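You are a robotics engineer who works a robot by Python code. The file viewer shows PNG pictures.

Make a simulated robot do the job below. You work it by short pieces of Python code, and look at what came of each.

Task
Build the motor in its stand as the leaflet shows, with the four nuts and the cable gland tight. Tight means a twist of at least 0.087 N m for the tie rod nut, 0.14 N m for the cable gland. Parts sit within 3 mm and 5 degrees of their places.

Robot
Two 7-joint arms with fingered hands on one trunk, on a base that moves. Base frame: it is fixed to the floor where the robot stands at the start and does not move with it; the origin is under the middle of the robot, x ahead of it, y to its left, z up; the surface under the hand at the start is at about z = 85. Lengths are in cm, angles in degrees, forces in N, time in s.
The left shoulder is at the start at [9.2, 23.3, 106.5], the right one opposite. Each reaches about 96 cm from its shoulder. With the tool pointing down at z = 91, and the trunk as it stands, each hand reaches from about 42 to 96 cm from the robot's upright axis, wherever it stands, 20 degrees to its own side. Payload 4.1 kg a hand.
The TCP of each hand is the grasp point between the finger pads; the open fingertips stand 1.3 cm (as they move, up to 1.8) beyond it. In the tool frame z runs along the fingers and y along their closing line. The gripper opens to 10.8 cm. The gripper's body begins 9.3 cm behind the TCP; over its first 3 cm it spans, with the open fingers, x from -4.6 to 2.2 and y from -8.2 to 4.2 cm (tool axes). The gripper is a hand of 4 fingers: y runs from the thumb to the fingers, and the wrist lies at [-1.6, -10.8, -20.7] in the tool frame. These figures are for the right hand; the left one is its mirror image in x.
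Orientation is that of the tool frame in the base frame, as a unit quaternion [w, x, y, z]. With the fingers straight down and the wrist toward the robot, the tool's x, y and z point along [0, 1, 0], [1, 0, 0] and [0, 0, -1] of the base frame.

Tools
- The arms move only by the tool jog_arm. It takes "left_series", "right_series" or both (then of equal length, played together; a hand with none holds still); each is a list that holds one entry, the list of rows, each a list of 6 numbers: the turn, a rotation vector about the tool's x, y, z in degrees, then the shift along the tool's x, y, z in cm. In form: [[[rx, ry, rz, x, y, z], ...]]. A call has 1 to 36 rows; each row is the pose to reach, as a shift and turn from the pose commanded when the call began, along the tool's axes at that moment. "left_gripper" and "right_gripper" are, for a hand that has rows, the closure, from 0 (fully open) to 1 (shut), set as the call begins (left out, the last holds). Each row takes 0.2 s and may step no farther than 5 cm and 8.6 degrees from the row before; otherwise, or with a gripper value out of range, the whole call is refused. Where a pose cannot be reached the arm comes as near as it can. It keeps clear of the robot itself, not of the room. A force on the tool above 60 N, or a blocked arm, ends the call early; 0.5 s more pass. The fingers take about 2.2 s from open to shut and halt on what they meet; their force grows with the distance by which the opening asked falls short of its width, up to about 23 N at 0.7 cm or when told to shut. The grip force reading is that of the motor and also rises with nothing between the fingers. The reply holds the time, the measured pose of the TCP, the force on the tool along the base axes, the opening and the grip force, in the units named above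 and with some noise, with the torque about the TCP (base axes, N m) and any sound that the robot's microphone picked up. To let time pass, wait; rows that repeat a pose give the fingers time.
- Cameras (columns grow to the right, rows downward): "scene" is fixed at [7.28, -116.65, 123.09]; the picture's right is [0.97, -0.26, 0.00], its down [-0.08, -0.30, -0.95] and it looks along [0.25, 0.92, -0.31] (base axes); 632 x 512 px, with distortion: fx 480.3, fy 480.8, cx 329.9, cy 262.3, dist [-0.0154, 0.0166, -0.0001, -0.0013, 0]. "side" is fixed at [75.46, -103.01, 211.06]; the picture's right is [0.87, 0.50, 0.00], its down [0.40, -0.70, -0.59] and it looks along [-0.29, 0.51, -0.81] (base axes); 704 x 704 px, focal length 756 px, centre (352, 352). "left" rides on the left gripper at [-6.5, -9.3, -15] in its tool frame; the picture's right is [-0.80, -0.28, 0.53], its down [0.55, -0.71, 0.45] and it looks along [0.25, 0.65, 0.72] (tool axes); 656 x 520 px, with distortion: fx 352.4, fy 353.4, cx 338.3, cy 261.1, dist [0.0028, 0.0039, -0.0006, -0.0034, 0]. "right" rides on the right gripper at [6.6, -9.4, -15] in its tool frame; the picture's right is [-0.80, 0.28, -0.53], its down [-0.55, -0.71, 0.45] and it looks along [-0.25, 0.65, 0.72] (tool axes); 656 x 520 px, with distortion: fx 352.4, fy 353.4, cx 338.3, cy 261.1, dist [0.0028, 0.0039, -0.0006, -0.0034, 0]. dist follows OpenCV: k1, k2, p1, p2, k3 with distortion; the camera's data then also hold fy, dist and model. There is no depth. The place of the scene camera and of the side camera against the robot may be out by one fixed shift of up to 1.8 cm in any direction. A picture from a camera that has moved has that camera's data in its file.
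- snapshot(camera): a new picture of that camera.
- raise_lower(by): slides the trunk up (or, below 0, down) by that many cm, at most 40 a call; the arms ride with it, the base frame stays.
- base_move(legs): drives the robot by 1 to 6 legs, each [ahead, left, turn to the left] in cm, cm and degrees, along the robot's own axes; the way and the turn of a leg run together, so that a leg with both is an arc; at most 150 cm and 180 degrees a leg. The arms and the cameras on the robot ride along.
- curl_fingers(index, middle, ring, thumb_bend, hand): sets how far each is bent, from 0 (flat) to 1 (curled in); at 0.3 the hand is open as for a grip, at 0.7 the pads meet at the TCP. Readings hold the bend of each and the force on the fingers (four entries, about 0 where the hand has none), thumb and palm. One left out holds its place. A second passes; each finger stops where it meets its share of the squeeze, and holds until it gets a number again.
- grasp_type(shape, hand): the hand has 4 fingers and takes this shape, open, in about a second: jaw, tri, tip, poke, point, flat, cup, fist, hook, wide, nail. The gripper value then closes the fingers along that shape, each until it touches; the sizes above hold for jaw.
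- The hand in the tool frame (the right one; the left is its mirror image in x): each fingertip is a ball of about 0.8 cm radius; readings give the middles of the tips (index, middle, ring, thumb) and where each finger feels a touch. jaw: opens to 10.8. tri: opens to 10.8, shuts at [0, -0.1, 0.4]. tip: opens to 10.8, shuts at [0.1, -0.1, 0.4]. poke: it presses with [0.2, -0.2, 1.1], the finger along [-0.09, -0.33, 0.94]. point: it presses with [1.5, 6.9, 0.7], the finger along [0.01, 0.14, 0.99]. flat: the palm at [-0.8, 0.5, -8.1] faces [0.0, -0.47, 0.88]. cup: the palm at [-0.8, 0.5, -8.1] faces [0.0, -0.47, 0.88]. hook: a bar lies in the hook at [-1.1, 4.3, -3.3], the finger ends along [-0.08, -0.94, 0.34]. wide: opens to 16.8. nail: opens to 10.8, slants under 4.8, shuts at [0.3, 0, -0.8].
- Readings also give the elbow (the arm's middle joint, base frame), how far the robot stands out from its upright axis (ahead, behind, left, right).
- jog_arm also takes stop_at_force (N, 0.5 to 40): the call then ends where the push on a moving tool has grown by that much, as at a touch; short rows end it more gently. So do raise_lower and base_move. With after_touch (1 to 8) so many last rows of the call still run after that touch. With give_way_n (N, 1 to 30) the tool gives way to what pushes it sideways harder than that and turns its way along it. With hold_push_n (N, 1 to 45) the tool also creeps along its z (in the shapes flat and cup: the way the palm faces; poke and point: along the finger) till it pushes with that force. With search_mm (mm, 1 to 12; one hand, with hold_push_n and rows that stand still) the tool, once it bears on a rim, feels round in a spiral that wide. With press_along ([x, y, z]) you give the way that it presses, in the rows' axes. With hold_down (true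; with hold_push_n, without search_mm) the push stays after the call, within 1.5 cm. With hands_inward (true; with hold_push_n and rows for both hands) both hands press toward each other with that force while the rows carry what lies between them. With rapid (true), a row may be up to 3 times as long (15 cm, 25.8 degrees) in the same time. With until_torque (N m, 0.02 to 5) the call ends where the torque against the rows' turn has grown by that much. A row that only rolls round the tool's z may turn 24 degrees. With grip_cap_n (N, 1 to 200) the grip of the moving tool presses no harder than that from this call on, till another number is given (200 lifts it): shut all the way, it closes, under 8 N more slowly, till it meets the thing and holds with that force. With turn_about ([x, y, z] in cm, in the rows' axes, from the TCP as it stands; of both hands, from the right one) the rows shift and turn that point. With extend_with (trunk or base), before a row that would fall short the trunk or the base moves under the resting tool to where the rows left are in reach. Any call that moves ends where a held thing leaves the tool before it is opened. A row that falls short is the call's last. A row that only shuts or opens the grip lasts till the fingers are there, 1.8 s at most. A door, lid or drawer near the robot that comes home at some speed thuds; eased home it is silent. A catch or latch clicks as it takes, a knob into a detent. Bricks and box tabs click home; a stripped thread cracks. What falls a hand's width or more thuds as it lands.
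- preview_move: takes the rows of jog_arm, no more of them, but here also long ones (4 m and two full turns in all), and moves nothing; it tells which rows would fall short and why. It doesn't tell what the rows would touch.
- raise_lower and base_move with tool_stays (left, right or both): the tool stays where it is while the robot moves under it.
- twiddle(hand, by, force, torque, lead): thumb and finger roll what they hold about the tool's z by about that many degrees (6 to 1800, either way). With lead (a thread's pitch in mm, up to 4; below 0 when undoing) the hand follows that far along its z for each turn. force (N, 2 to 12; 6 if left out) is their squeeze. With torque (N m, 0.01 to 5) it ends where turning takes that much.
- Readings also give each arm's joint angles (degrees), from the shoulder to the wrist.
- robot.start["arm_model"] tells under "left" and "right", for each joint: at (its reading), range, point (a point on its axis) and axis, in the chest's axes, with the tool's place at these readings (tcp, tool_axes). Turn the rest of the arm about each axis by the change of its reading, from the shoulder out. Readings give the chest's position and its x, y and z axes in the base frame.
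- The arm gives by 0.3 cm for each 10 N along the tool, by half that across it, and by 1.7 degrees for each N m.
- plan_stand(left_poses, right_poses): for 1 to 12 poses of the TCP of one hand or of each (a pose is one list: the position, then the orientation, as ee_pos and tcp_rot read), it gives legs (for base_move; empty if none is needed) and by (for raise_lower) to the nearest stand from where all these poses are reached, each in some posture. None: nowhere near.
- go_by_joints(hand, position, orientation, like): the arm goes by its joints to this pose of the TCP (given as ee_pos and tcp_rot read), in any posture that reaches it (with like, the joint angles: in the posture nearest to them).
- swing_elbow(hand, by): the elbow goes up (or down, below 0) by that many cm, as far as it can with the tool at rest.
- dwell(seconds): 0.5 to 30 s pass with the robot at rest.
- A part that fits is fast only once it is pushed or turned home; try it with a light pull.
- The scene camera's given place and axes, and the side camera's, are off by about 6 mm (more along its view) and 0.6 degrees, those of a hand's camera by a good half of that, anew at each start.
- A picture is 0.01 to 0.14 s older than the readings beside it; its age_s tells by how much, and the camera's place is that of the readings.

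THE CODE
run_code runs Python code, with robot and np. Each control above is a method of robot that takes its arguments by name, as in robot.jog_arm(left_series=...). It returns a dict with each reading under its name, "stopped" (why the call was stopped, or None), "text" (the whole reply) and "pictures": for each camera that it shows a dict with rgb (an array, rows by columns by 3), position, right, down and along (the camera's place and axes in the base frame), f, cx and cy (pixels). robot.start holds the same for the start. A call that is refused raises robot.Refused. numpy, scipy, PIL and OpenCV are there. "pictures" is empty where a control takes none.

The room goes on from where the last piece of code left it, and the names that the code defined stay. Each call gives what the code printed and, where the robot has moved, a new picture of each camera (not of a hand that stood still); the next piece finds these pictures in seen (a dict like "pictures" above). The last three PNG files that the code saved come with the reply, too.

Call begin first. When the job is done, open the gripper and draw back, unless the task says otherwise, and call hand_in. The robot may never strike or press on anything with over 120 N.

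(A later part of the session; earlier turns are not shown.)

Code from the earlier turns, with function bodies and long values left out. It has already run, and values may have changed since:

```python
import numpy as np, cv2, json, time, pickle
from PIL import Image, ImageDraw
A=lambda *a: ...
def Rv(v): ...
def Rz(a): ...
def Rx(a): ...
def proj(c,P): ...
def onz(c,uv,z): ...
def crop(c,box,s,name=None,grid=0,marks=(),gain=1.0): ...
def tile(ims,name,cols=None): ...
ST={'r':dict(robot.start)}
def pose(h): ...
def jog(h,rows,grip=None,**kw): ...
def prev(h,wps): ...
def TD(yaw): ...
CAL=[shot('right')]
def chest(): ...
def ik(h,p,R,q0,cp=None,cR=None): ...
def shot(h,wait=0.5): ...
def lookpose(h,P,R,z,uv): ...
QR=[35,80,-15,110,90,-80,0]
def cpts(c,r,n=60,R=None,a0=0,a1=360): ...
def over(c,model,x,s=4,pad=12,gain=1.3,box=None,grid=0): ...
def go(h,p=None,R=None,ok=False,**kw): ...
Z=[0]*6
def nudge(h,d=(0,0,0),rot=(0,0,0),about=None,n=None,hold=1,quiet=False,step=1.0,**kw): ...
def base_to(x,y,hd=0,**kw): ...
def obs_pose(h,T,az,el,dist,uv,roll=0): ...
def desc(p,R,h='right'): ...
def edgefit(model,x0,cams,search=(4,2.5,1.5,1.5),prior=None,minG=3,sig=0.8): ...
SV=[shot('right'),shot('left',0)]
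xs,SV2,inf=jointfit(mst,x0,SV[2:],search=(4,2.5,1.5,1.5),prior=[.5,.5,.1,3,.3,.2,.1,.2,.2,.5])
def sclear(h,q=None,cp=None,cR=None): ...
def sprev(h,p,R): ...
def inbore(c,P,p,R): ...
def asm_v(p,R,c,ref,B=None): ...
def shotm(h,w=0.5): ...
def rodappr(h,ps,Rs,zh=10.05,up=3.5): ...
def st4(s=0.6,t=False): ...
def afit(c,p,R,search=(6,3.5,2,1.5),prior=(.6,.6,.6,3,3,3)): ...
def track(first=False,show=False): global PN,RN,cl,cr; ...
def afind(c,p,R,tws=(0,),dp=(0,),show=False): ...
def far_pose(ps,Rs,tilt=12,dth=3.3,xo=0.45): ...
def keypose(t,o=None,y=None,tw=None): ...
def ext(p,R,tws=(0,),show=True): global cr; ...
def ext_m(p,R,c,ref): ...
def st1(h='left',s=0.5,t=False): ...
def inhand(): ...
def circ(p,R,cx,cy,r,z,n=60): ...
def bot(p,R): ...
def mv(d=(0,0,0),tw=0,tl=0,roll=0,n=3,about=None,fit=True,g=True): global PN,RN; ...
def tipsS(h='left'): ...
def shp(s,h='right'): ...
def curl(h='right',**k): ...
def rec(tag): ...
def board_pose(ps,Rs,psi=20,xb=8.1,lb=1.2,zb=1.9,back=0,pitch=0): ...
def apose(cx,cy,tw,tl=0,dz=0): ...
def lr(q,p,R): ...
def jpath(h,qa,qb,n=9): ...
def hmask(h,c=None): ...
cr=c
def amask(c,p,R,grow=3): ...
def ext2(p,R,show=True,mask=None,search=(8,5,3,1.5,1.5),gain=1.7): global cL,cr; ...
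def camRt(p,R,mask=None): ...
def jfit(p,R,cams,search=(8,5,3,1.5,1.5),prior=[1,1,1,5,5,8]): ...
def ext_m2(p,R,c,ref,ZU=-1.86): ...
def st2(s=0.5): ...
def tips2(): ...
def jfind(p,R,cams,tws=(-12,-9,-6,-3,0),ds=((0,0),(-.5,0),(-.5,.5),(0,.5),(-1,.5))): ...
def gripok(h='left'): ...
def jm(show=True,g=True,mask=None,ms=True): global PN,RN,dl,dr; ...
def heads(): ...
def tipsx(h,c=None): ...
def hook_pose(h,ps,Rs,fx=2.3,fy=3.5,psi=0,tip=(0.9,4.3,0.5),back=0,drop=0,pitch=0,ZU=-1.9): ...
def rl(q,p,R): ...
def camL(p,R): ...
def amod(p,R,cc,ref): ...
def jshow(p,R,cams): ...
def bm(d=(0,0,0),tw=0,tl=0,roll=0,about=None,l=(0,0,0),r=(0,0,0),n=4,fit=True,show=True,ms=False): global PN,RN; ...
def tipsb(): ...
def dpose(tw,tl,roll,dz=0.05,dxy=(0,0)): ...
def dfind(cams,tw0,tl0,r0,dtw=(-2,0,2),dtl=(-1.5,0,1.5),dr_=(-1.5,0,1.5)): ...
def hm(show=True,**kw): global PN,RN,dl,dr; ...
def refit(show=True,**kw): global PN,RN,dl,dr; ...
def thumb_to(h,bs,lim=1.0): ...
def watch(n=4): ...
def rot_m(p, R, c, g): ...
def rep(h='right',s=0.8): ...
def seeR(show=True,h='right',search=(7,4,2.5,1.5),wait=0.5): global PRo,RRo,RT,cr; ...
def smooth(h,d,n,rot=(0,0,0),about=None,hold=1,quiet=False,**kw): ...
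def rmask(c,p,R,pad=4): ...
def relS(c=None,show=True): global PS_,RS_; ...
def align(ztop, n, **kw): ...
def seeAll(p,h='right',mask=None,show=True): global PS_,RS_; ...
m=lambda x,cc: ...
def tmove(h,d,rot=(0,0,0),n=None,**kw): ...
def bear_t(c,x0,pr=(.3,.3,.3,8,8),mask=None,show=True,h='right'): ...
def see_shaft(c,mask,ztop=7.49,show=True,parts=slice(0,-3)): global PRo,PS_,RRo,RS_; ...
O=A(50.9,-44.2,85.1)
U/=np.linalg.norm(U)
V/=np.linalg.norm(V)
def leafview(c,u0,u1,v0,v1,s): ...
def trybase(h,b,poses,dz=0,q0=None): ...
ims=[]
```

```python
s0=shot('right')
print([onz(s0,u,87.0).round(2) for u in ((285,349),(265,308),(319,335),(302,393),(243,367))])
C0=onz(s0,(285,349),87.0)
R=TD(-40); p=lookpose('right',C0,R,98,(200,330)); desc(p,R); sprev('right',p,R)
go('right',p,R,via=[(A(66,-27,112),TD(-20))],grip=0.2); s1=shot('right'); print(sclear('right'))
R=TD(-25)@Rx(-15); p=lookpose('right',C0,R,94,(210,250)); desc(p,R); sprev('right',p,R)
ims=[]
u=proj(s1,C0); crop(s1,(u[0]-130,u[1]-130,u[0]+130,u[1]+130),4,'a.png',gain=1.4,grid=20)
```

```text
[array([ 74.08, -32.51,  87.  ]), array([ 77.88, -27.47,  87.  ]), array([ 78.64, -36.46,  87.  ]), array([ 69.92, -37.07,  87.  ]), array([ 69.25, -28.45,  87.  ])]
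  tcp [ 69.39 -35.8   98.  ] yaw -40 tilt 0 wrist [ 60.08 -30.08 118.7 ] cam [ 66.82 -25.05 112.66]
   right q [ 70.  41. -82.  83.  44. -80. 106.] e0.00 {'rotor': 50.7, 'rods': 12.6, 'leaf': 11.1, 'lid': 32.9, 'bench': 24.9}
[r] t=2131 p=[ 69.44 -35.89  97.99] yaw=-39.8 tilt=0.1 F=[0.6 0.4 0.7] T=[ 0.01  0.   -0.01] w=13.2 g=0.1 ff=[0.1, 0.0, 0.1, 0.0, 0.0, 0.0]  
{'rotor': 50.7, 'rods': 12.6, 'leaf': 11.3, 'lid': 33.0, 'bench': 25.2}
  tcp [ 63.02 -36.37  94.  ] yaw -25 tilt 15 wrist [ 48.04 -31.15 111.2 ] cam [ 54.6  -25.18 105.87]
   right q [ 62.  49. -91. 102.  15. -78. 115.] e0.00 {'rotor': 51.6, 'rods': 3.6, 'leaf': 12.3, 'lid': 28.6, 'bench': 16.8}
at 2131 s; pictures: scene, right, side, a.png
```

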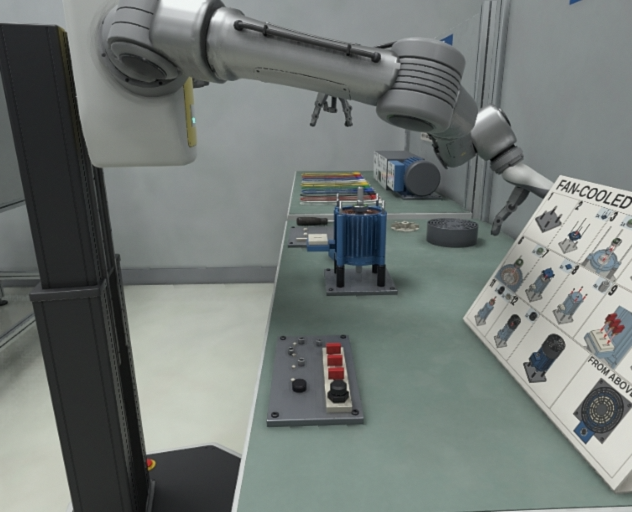

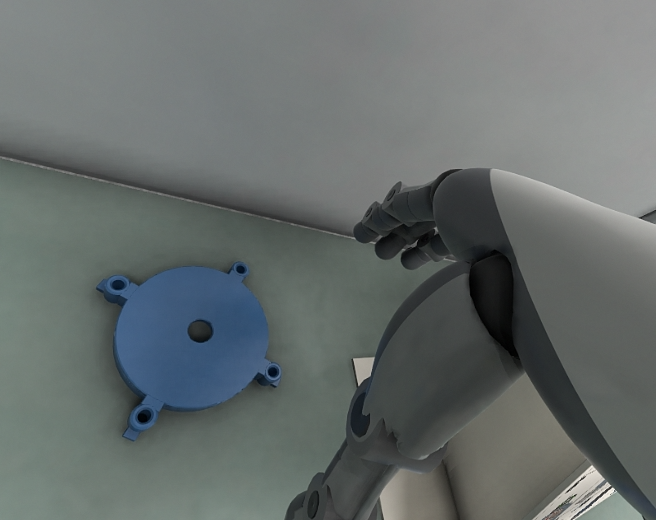

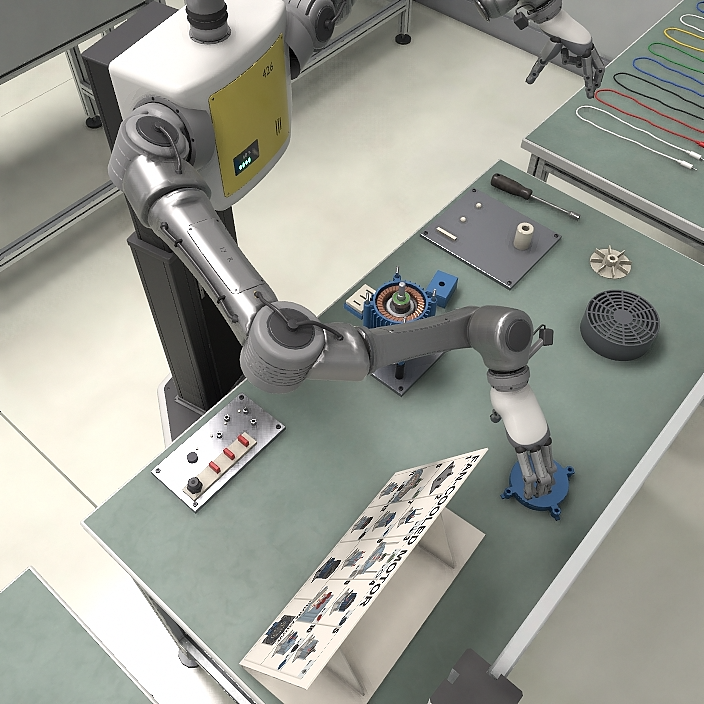

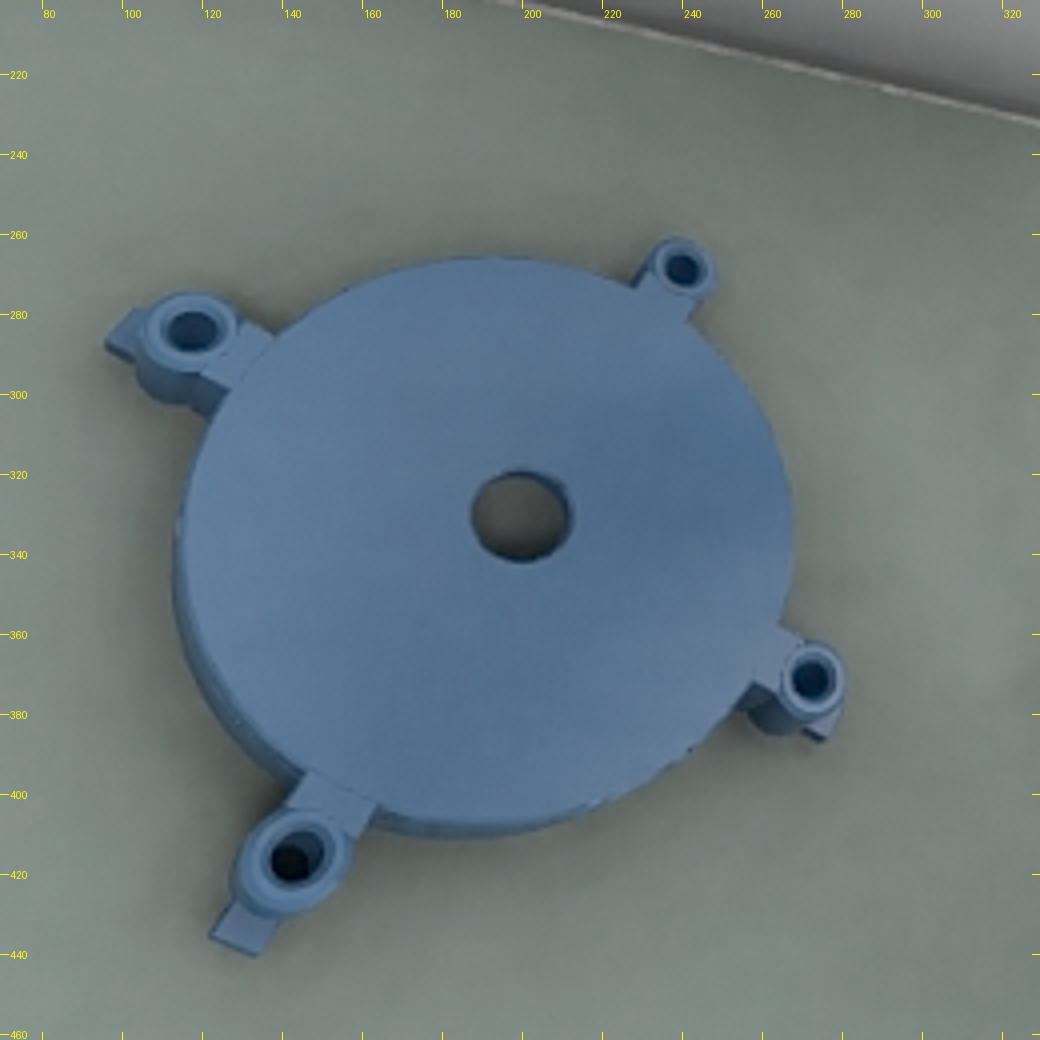

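```python
R=TD(5); go('right',A(73,-31.5,96),R,via=[(A(71,-33,100),TD(-20))]); s2=shot('right'); print(sclear('right'),ST['r']['right_fingertips'])
WMK=np.zeros((520,656),np.uint8)
cv2.fillPoly(WMK,[np.array([(656,150),(440,160),(385,178),(350,225),(372,262),(410,272),(380,330),(345,385),(340,440),(280,505),(280,520),(656,520)])],1)
for c in (s0,s1,s2): c['mask']=WMK; c['vpos']=c['position'].copy()
def ts_m(p,R,c,g=None,low=True):
    # p: centre of the top face; lugs along R's x
    g=GT if g is None else g
    o=[cpts(p,g[0],18,R,a+12,a+78) for a in (0,90,180,270)]+[cpts(p,g[1],20,R)]
    v=R.T@(c.get('vpos',c['position'])-p)
    for k in range(4):
        L=p+R@Rz(90*k)@A(6.185,0,g[2]); o+=[cpts(L,g[3],14,R)]
    return o
GT=A(5.17,0.82,0.0,0.42)
p0=A(74.08,-32.5,87.0)
m=lambda x,c:ts_m(p0+x[:3],Rz(50+x[3]),c,GT+x[4:])
x,inf=edgefit(m,np.zeros(8),[s0,s1,s2],search=(7,4,2.5,1.5,1.5),prior=[1,1,1,5,.2,.2,.2,.1]); print(p0+x[:3],50+x[3],GT+x[4:],inf)
tile([over(c,m,x,3.2,pad=25) for c in (s1,s2)],'a.png')
```

```text
[r] t=2133 p=[ 73.13 -31.4   96.09] yaw=4.9 tilt=0.4 F=[0.4 0.  0.1] T=[-0.01  0.    0.  ] w=13.2 g=0.1 ff=[0.0, 0.0, 0.1, 0.0, 0.0, 0.0]  
{'rotor': 53.4, 'rods': 14.5, 'leaf': 9.2, 'lid': 35.1, 'bench': 23.3} [[0.85, 7.49, -0.34], [-1.0, 7.48, -0.44], [-2.64, 7.61, -0.84], [-0.84, -7.32, -0.55]]
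[ 74.26 -32.58  86.78] 50.05218048558163 [ 5.17  0.86 -0.06  0.36] used 410/444 med 0.45px in 0.63
at 2134 s; pictures: scene, right, side, a.png
```

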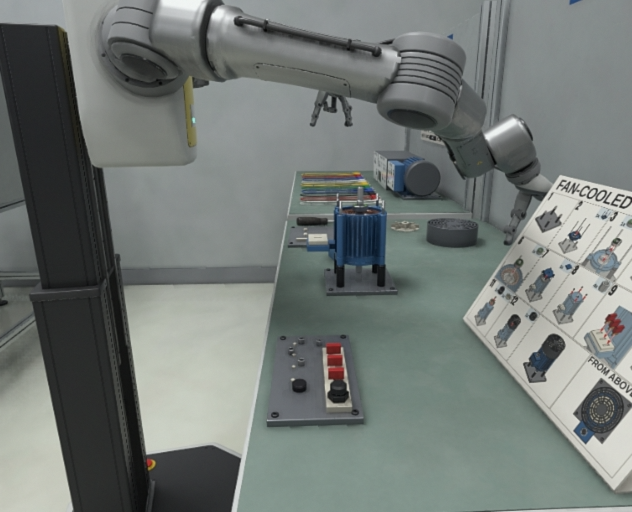

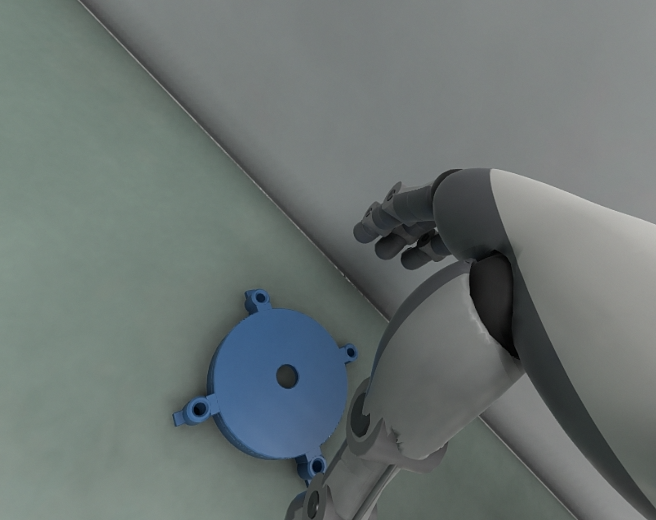

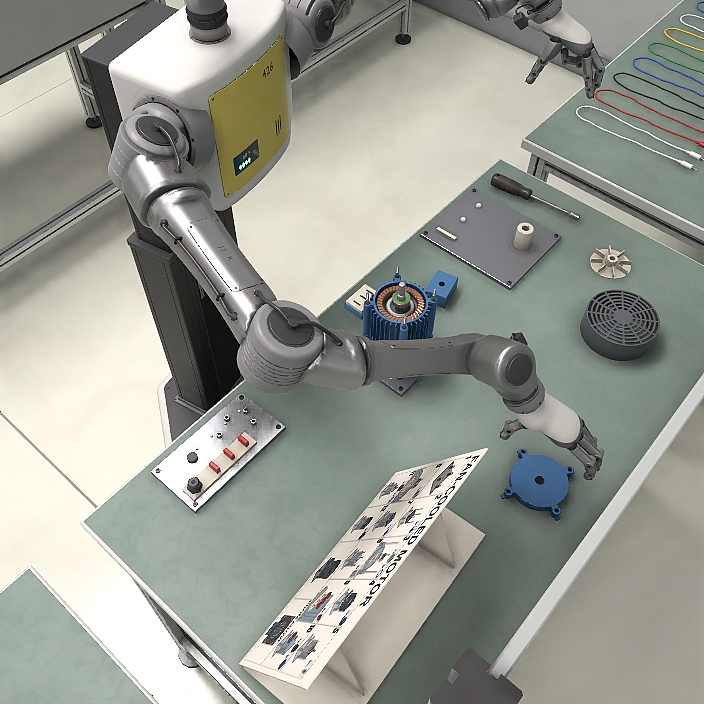

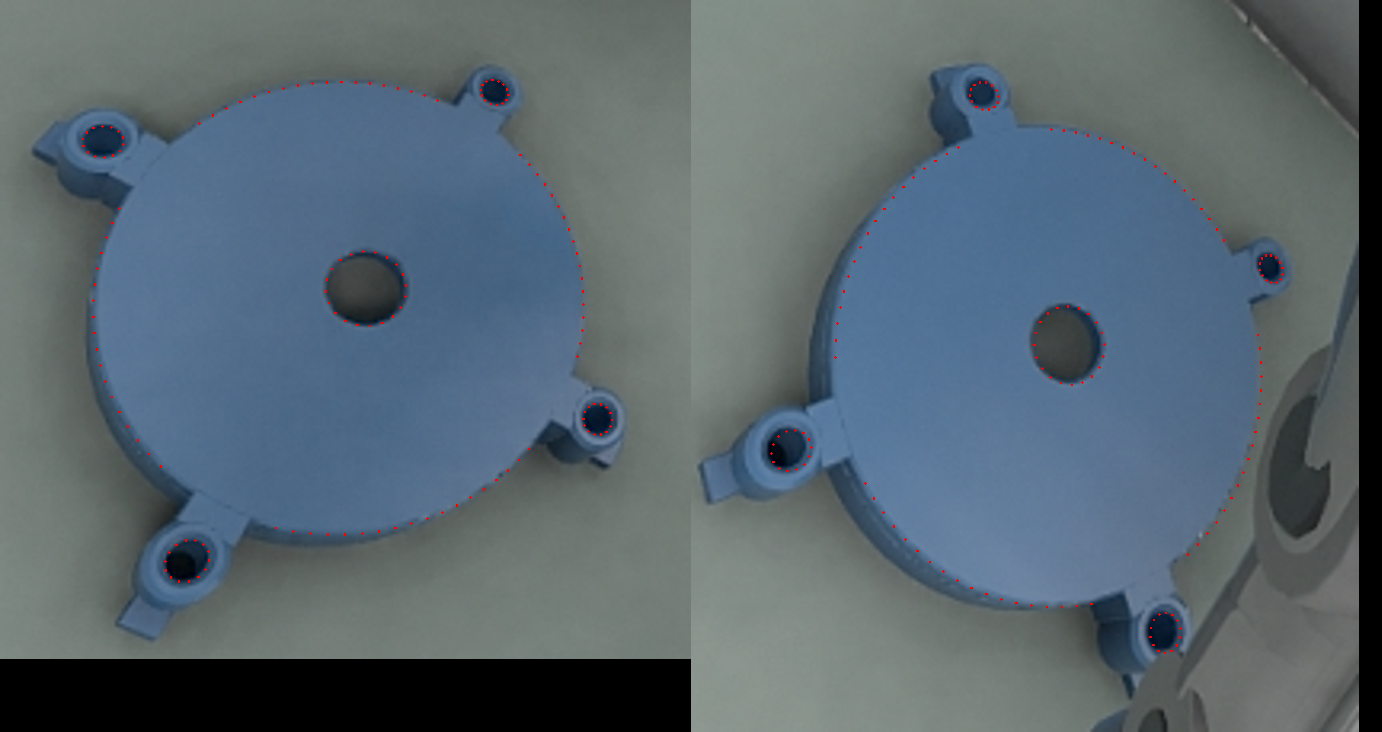

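```python
GT=GT+x[4:]; PT=p0+x[:3]; RTs=Rz(50+x[3])
for g in (0.40,0.28):
    r=jog('right',[Z]*5,grip=g); print(g,r['right_gripper_width'],r['right_fingertips'])
def seeT(p=None,R=None,mask=None,pr=(.4,.4,.3,3,3,2),show=True,search=(7,4,2.5,1.5),h='right',wait=0.5):
    global PT,RTs,cr,TT
    c=shot(h,wait); c['mask']=WMK if mask is None else mask; c['vpos']=c['position'].copy(); cr=c
    if p is None: p,R=c['tp']+c['tR']@TT[0],c['tR']@TT[1]
    m=lambda x,cc:ts_m(p+x[:3],Rv(x[3:6])@R,cc)
    x,inf=edgefit(m,np.zeros(6),[c],search=search,prior=list(pr)); PT=p+x[:3]; RTs=Rv(x[3:6])@R
    TT=((PT-c['tp'])@c['tR'],c['tR'].T@RTs)
    print('   shield',PT.round(2),'tilt',np.degrees(RTs[:2,2]).round(1),'yaw %.1f'%np.degrees(np.arctan2(RTs[1,0],RTs[0,0])),'in tool',TT[0].round(2),inf)
    if show: over(c,m,x,3.5,pad=30).save('a.png')
R=TD(5.05); T=A(PT[0],PT[1],88.5)-R@A(-0.8,0,0)
go('right',T,R); print(sclear('right'))
seeT(PT,RTs,pr=(.4,.4,.05,.3,.3,2))
```

```text
0.4 10.19 [[0.8, 5.76, 0.52], [-1.05, 5.68, 0.46], [-2.74, 5.92, 0.04], [-0.7, -5.72, 0.25]]
0.28 12.15 [[0.94, 6.8, -0.05], [-0.99, 6.73, 0.0], [-2.7, 6.92, -0.37], [-0.73, -6.77, -0.24]]
[r] t=2139 p=[ 74.12 -31.71  88.41] yaw=4.8 tilt=0.2 F=[-0.5  0.7  1.2] T=[-0.01  0.03 -0.02] w=12.15 g=0.0 ff=[0.1, 0.1, 0.1, 0.1, 0.0, 0.0]  
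{'rotor': 51.2, 'rods': 12.8, 'leaf': 7.5, 'lid': 31.5, 'bench': 15.7}
   shield [ 74.21 -32.54  86.83] tilt [-0.2 -0. ] yaw 50.0 in tool [-0.73  0.01  1.61] used 95/148 med 0.20px in 0.97
at 2140 s; pictures: scene, right, side, a.png
```

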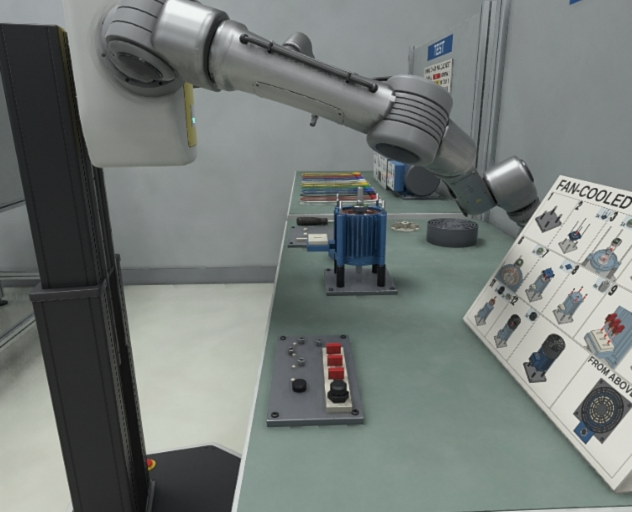

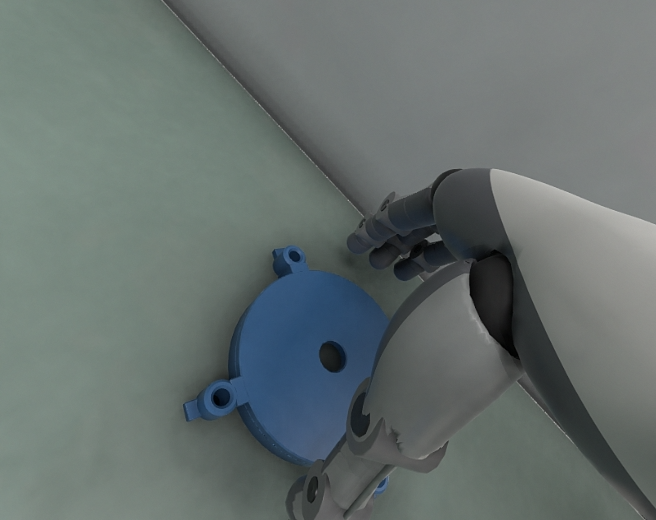

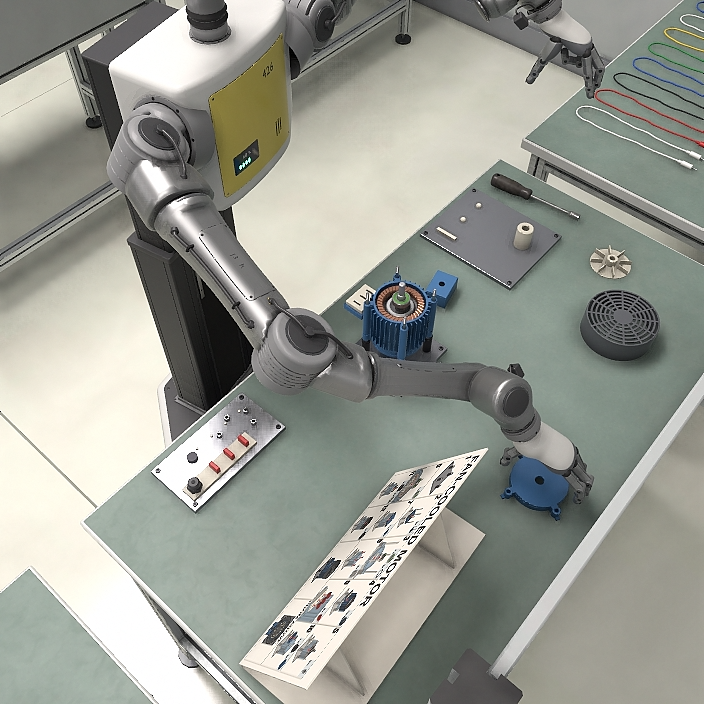

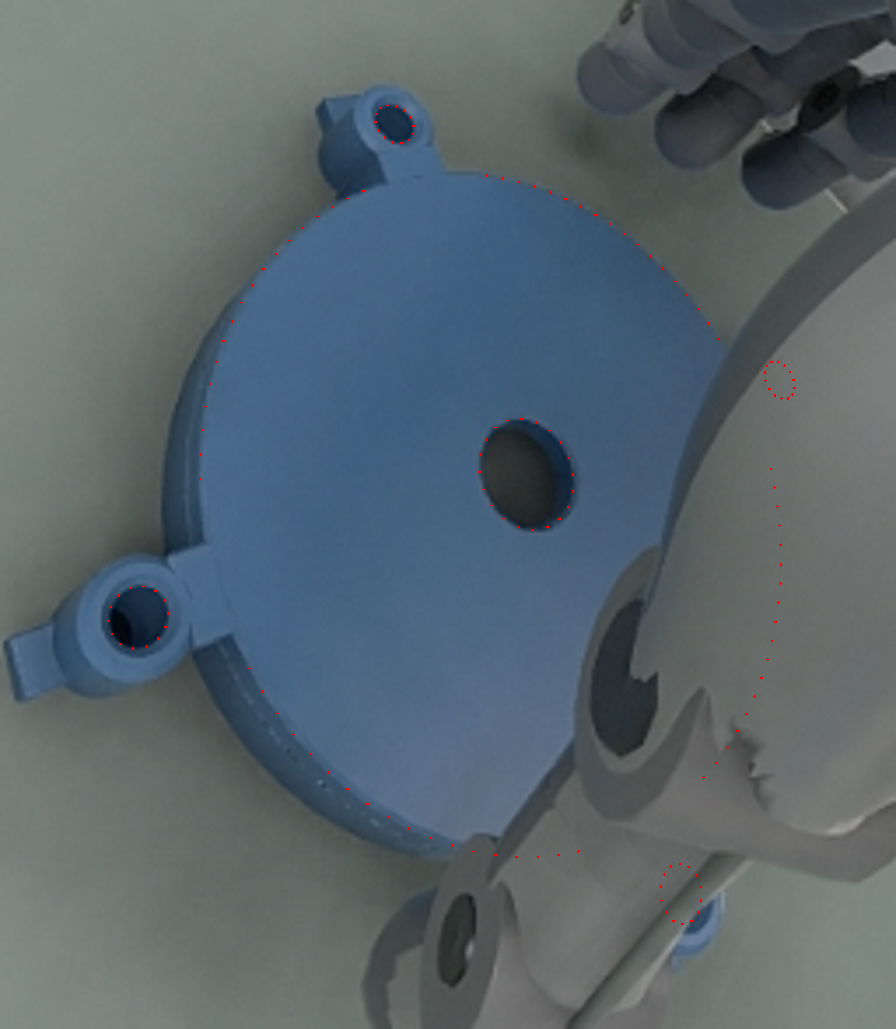

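```python
print(onz(cr,(365,213),85.1),onz(cr,(165,2),85.1))
p,R=pose('right')
nudge('right',R@A(0.05,0,0),R@A(0,6,0),about=p+R@A(-0.8,0,0.3),grip=0.32,hold=3)
r=nudge('right',(0,0,-2.3),n=14,stop_at_force=2.5); rep()
if r['stopped']: nudge('right',(0,0,0.3))
seeT(PT,RTs,pr=(.4,.4,.1,.3,.3,2))
```

```text
[ 87.82 -30.9   85.1 ] [91.94 -8.69 85.1 ]
[r] t=2141 p=[ 74.01 -31.95  88.48] yaw=5.0 tilt=5.8 F=[ 0.3 -0.2  0.7] T=[ 0.01 -0.03 -0.01] w=11.63 g=0.1 ff=[0.1, 0.2, 0.0, 0.0, 0.1, 0.0]  
[r] t=2144 p=[ 74.09 -31.96  86.25] yaw=4.9 tilt=5.8 F=[-0.2 -0.3  1.6] T=[ 0.   -0.06 -0.02] w=11.49 g=0.1 ff=[0.1, 1.5, 0.0, 0.1, 0.0, 0.0]  
  F [-0.55, -0.22, 1.41] T [-0.02 -0.08 -0.05] w 11.48 g 0.1 ff [0.0, 1.2, 0.0, 0.0, 0.0, 0.0] 
     tips [[0.82, 6.56, 0.19], [-0.97, 6.48, 0.25], [-2.59, 6.51, -0.14], [-0.77, -6.42, 0.01]] touch [None, [-1.4, 6.73, 1.06], None, None]
   shield [ 74.14 -32.66  86.8 ] tilt [-0.2  0. ] yaw 49.9 in tool [-0.67 -0.01 -0.67] used 84/148 med 0.18px in 0.93
at 2146 s; pictures: scene, right, side, a.png
```

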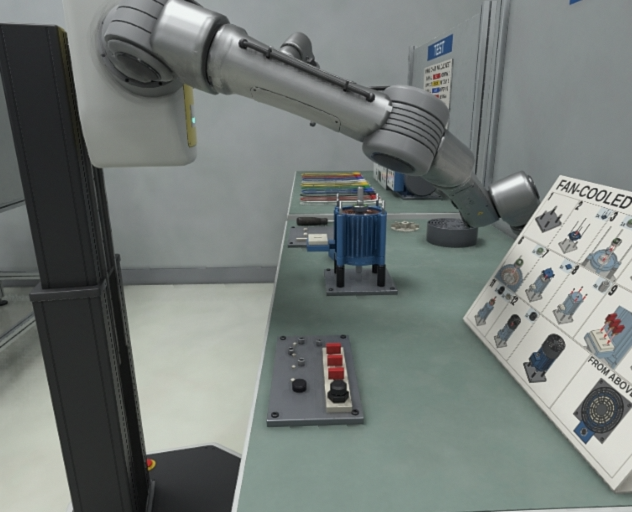

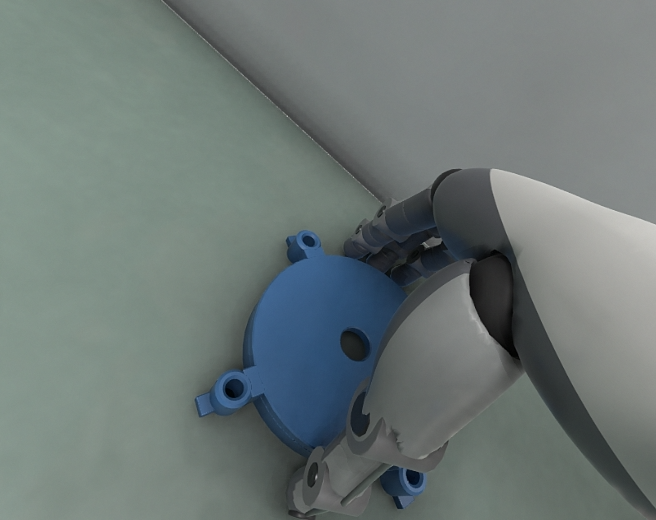

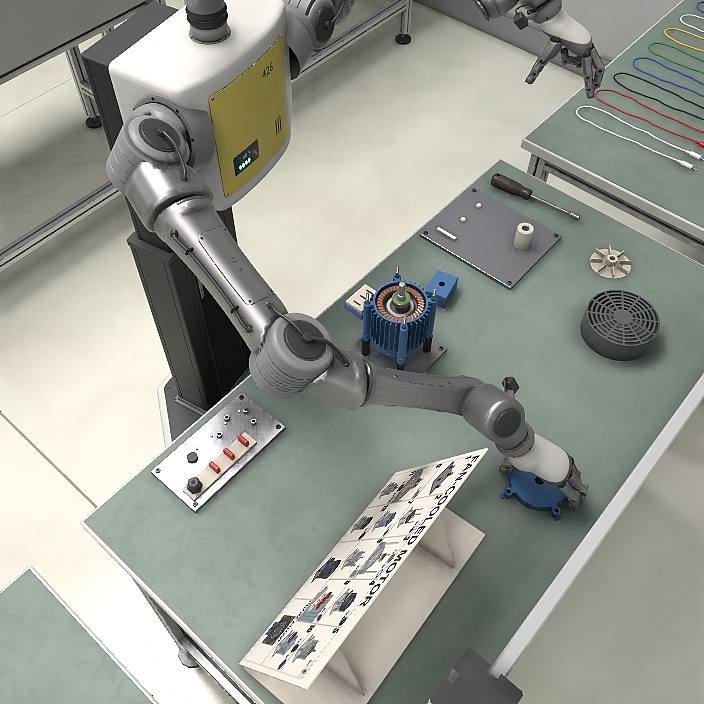

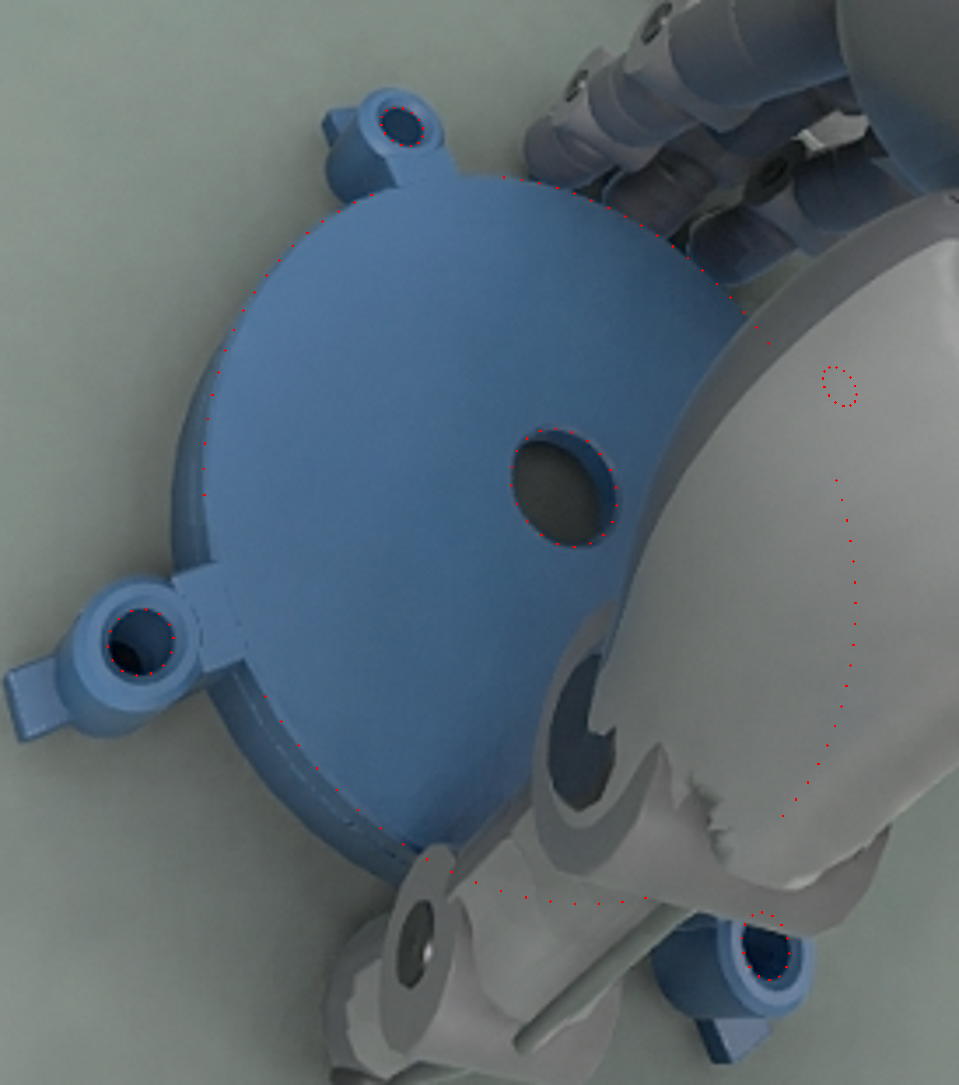

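```python
nudge('right',(0,0,0.32),quiet=True)
jog('right',[Z]*8,grip=0.6,grip_cap_n=10); rep()
WM2=WMK.copy(); cv2.fillPoly(WM2,[np.array([(335,235),(338,262),(372,272),(398,292),(420,290),(420,230)]),np.array([(345,425),(305,440),(280,470),(280,520),(400,520),(400,425)])],1)
seeT(PT,RTs,mask=WM2,pr=(.4,.4,.1,1,1,2),show=False)
smooth('right',(0,0,2.5),6); rep(); seeT(mask=WM2)
```

```text
F [1.73, -0.02, 1.83] T [-0.03  0.21  0.03] w 10.18 g 10.0 ff [6.2, 4.5, 0.7, 0.0, 9.9, 0.1] 
     tips [[0.94, 5.41, 0.42], [-1.01, 5.69, 0.37], [-2.76, 5.37, -0.1], [-0.75, -5.92, 0.19]] touch [[0.77, 4.94, 0.34], [-0.94, 5.11, 0.41], [-2.61, 4.74, 0.1], [-0.64, -5.36, -0.15]]
   shield [ 74.   -32.64  86.79] tilt [-0.2 -0.2] yaw 49.8 in tool [-0.68 -0.13 -0.28] used 73/148 med 0.17px in 0.88
[r] t=2153 p=[ 74.06 -31.82  88.66] yaw=5.0 tilt=5.8 F=[-0.5 -0.2  0.1] T=[ 0.    0.   -0.03] w=7.47 g=0.0 ff=[0.1, 0.0, 0.0, 0.0, 0.0, 0.0] STOP:stopped in row 6 (right hand): the held thing left the tool 
Traceback (most recent call last):
  File "code377", line 5, in <module>
    smooth('right',(0,0,2.5),6); rep(); seeT(mask=WM2)
    ~~~~~~^^^^^^^^^^^^^^^^^^^^^
  File "code352", line 8, in smooth
    if r['stopped'] and not kw.get('stop_at_force') and not kw.get('until_torque'): raise Short(str(r['stopped']))
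                                                                                    ^^^^^^^^^^^^^^^^^^^^^^^^^^^^^^
Short: stopped in row 6 (right hand): the held thing left the tool; the commanded pose is now the measured one
at 2153 s; pictures: scene, right, side
```

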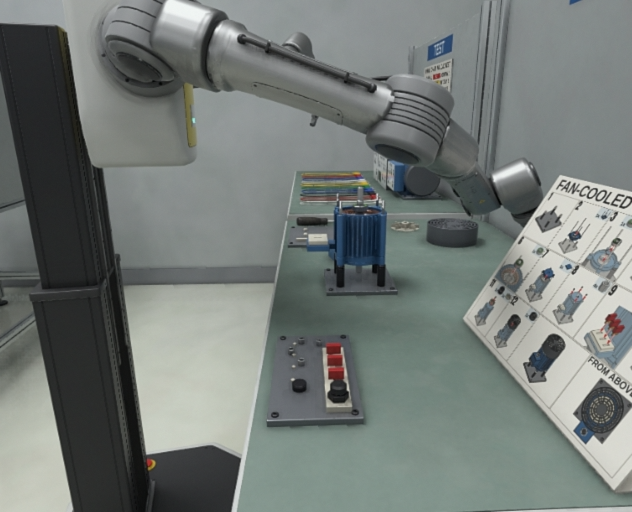

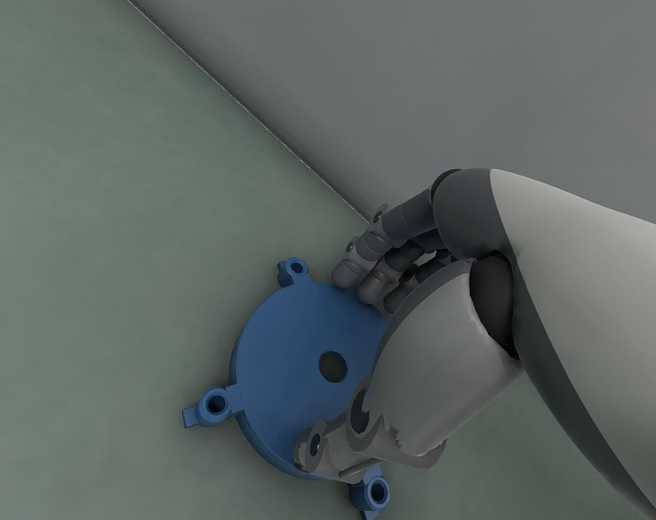

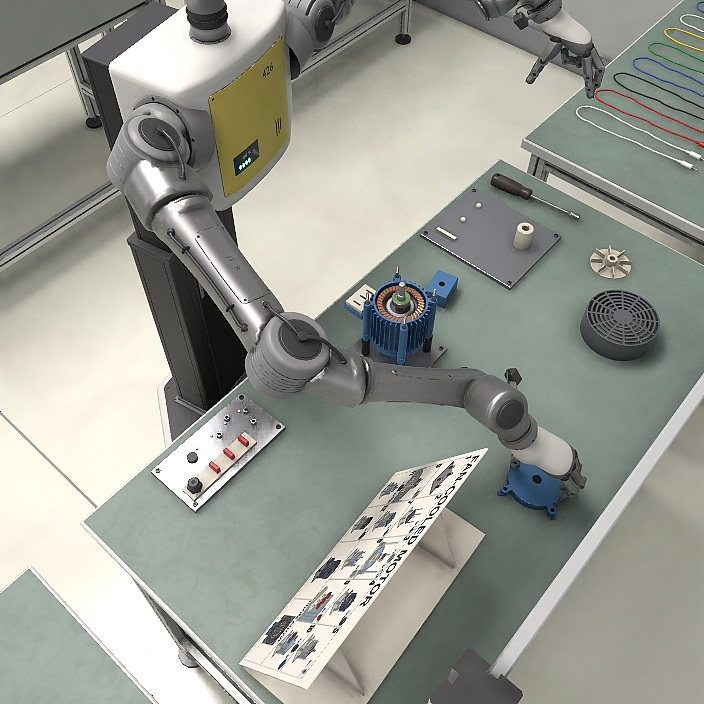

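```python
jog('right',[Z]*2,grip=0.28); nudge('right',(0,0,6))
go('right',A(68,-27,104),TD(0)); print(sclear('right'))
p,R=obs_pose('left',A(68,-27,107),95,12,30,(480,200)); desc(p,R,'left'); sprev('left',p,R); print(prev('left',[(A(55,15,116),TD(-40)),(p,R)]))
```

```text
[r] t=2156 p=[ 74.05 -31.89  94.64] yaw=5.0 tilt=5.9 F=[-0.1  0.1  0.4] T=[-0.01 -0.03 -0.02] w=11.95 g=0.1 ff=[0.0, 0.0, 0.1, 0.0, 0.1, 0.0]  
[r] t=2157 p=[ 67.81 -26.92 103.94] yaw=-0.2 tilt=0.3 F=[-0.4 -0.5  0.4] T=[-0.02 -0.04  0.01] w=11.95 g=0.1 ff=[0.0, 0.1, 0.0, 0.0, 0.1, 0.1]  
{'rotor': 52.4, 'rods': 14.6, 'leaf': 17.2, 'lid': 35.8, 'bench': 31.2}
  tcp [ 76.52 -13.2  107.39] yaw -76 tilt 40 wrist [ 72.83   8.16 116.19] cam [ 65.44   2.23 113.24]
   left q [ 72.  12.   1.  24.  90. -71. -81.] e0.55 {'rotor': 26.4, 'rods': 20.2, 'leaf': 46.2, 'lid': 26.8, 'bench': 25.0}
left hand would fall short: row 6 (row 6: the arm is stretched; short by 0.6 cm and 1.0 degrees; the last pose is in reach with the trunk moved by -5.0 cm; with extend_with the robot looks for a place from which the rows are in reach)
left fingertips at the last pose, as now bent (base frame): [[76.9, -18.2, 111.1], [78.7, -17.7, 111.1], [78.1, -8.3, 111.6], [76.1, -8.7, 103.3]]
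at 2157 s; pictures: scene, right, side
```

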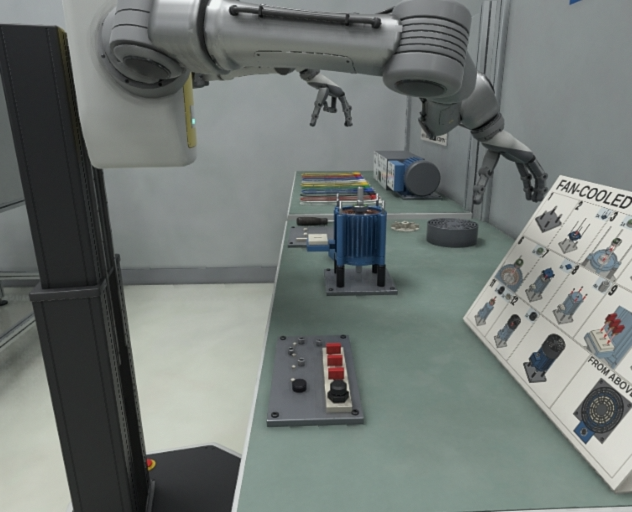

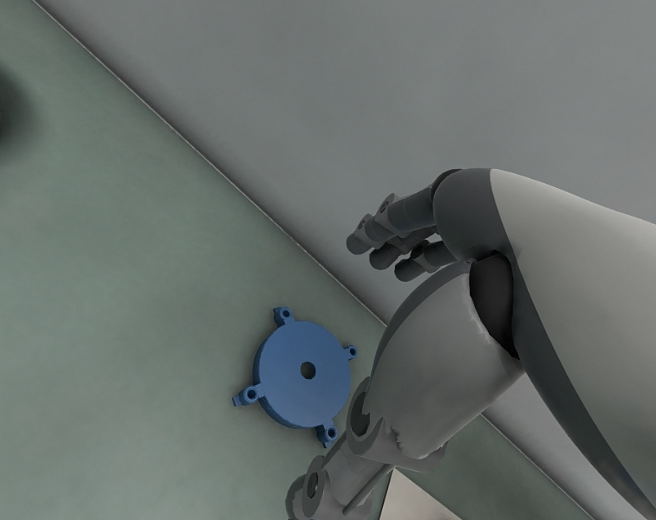

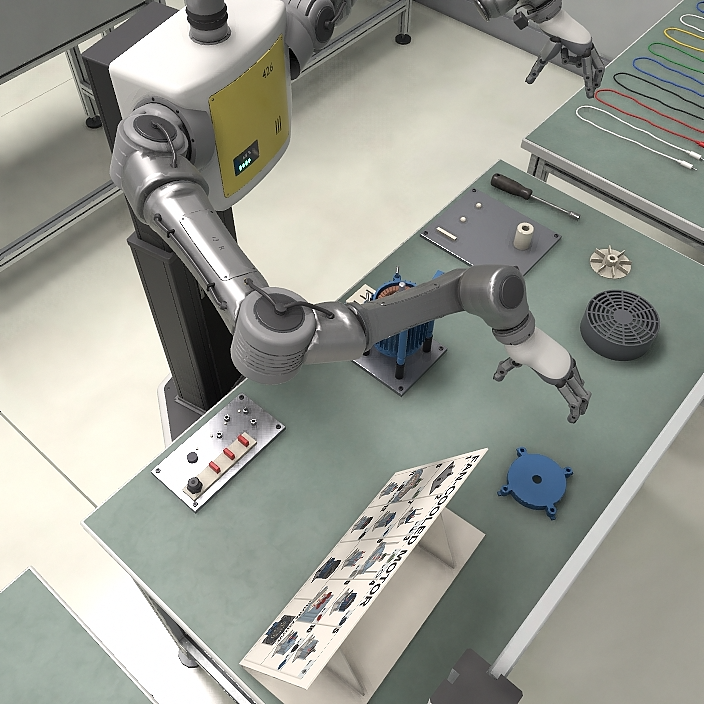

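```python
go('right',A(61,-24,107),TD(0)); print(sclear('right'))
p,R=obs_pose('left',A(61,-24,110),95,14,30,(490,200)); desc(p,R,'left'); sprev('left',p,R)
go('left',p,R,via=[(A(55,15,116),TD(-40))]); print(sclear('left'))
def sideview(c,h='right',x0=0.0,s=22,yr=(-12,13),zr=(-12,3)):
    p,R=pose(h); ys=np.arange(*yr,1/s); zs=np.arange(*zr,1/s); Y,Z_=np.meshgrid(ys,zs)
    P=p+x0*R[:,0]+Y[...,None]*R[:,1]+Z_[...,None]*R[:,2]
    uv=proj(c,P.reshape(-1,3)).reshape(len(zs),len(ys),2).astype(np.float32)
    im=cv2.remap(c['rgb'],uv[...,0],uv[...,1],cv2.INTER_CUBIC); im=(255*(im/255.)**(1/1.6)).astype(np.uint8); im=Image.fromarray(im); d=ImageDraw.Draw(im)
    for y in range(yr[0],yr[1],2): d.line([(y-yr[0])*s,im.size[1]-8,(y-yr[0])*s,im.size[1]],fill=(255,255,0)); d.text(((y-yr[0])*s+2,im.size[1]-20),str(y),fill=(255,255,0))
    for z in range(zr[0],zr[1],2): d.line([0,(z-zr[0])*s,8,(z-zr[0])*s],fill=(255,255,0)); d.text((10,(z-zr[0])*s-5),str(z),fill=(255,255,0))
    for t in A(ST['r'][h+'_fingertips'])[[0,3]]:
        X,Y_=(t[1]-yr[0])*s,(t[2]-zr[0])*s; d.ellipse([X-.8*s,Y_-.8*s,X+.8*s,Y_+.8*s],outline=(255,0,0))
    return im
ims=[]
jog('right',[Z]*4,grip=0.40,grip_cap_n=200); ims.append(sideview(shot('left'))); print(ST['r']['right_fingertips'],ST['r']['right_bend'])
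for f_,t_ in ((0.2,0.45),(0.12,0.58),(0.03,0.68)):
    curl(index=f_,middle=f_,ring=f_,thumb_bend=t_); ims.append(sideview(shot('left'))); print(f_,t_,ST['r']['right_fingertips'],ST['r']['right_bend'])
tile(ims,'a.png',2)
```

```text
[r] t=2159 p=[ 61.1  -23.87 107.1 ] yaw=-0.1 tilt=0.1 F=[0.  0.8 0.5] T=[-0.02  0.    0.02] w=11.95 g=0.0 ff=[0.0, 0.0, 0.1, 0.0, 0.0, 0.0]  
{'rotor': 52.7, 'rods': 14.7, 'leaf': 23.5, 'lid': 36.3, 'bench': 34.3}
  tcp [ 69.84 -10.07 111.02] yaw -75 tilt 39 wrist [ 65.74  11.02 120.3 ] cam [ 58.46   5.   117.26]
   left q [ 58.  34. -34.  71. 114. -51. -56.] e0.00 {'rotor': 22.2, 'rods': 31.1, 'leaf': 49.0, 'lid': 26.1, 'bench': 23.6}
[l] t=2163 p=[ 69.95 -10.19 111.08] yaw=-74.7 tilt=39.2 F=[0.4 0.6 0.5] T=[0.02 0.   0.02] w=10.56 g=0.1 ff=[0.1, 0.0, 0.1, 0.1, 0.0, 0.1]  
{'rotor': 20.5, 'rods': 27.9, 'leaf': 49.1, 'lid': 22.3, 'bench': 20.8}
[[0.75, 5.82, 0.43], [-1.03, 5.84, 0.4], [-2.82, 5.87, 0.02], [-0.71, -5.75, 0.34]] [0.33, 0.33, 0.33, 0.32]
0.2 0.45 [[1.03, 7.53, -0.26], [-1.01, 8.14, 0.13], [-2.9, 7.91, -0.37], [-0.41, -4.32, 0.31]] [0.21, 0.2, 0.2, 0.33]
0.12 0.58 [[1.14, 8.38, -0.71], [-0.99, 9.46, -0.66], [-3.19, 8.95, -1.08], [-0.44, -3.66, 0.34]] [0.15, 0.12, 0.12, 0.25]
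0.03 0.68 [[1.15, 9.89, -2.14], [-1.08, 11.05, -1.76], [-3.4, 10.2, -2.22], [-0.29, -2.77, 0.69]] [0.04, 0.03, 0.03, 0.28]
at 2171 s; pictures: scene, right, left, side, a.png
```

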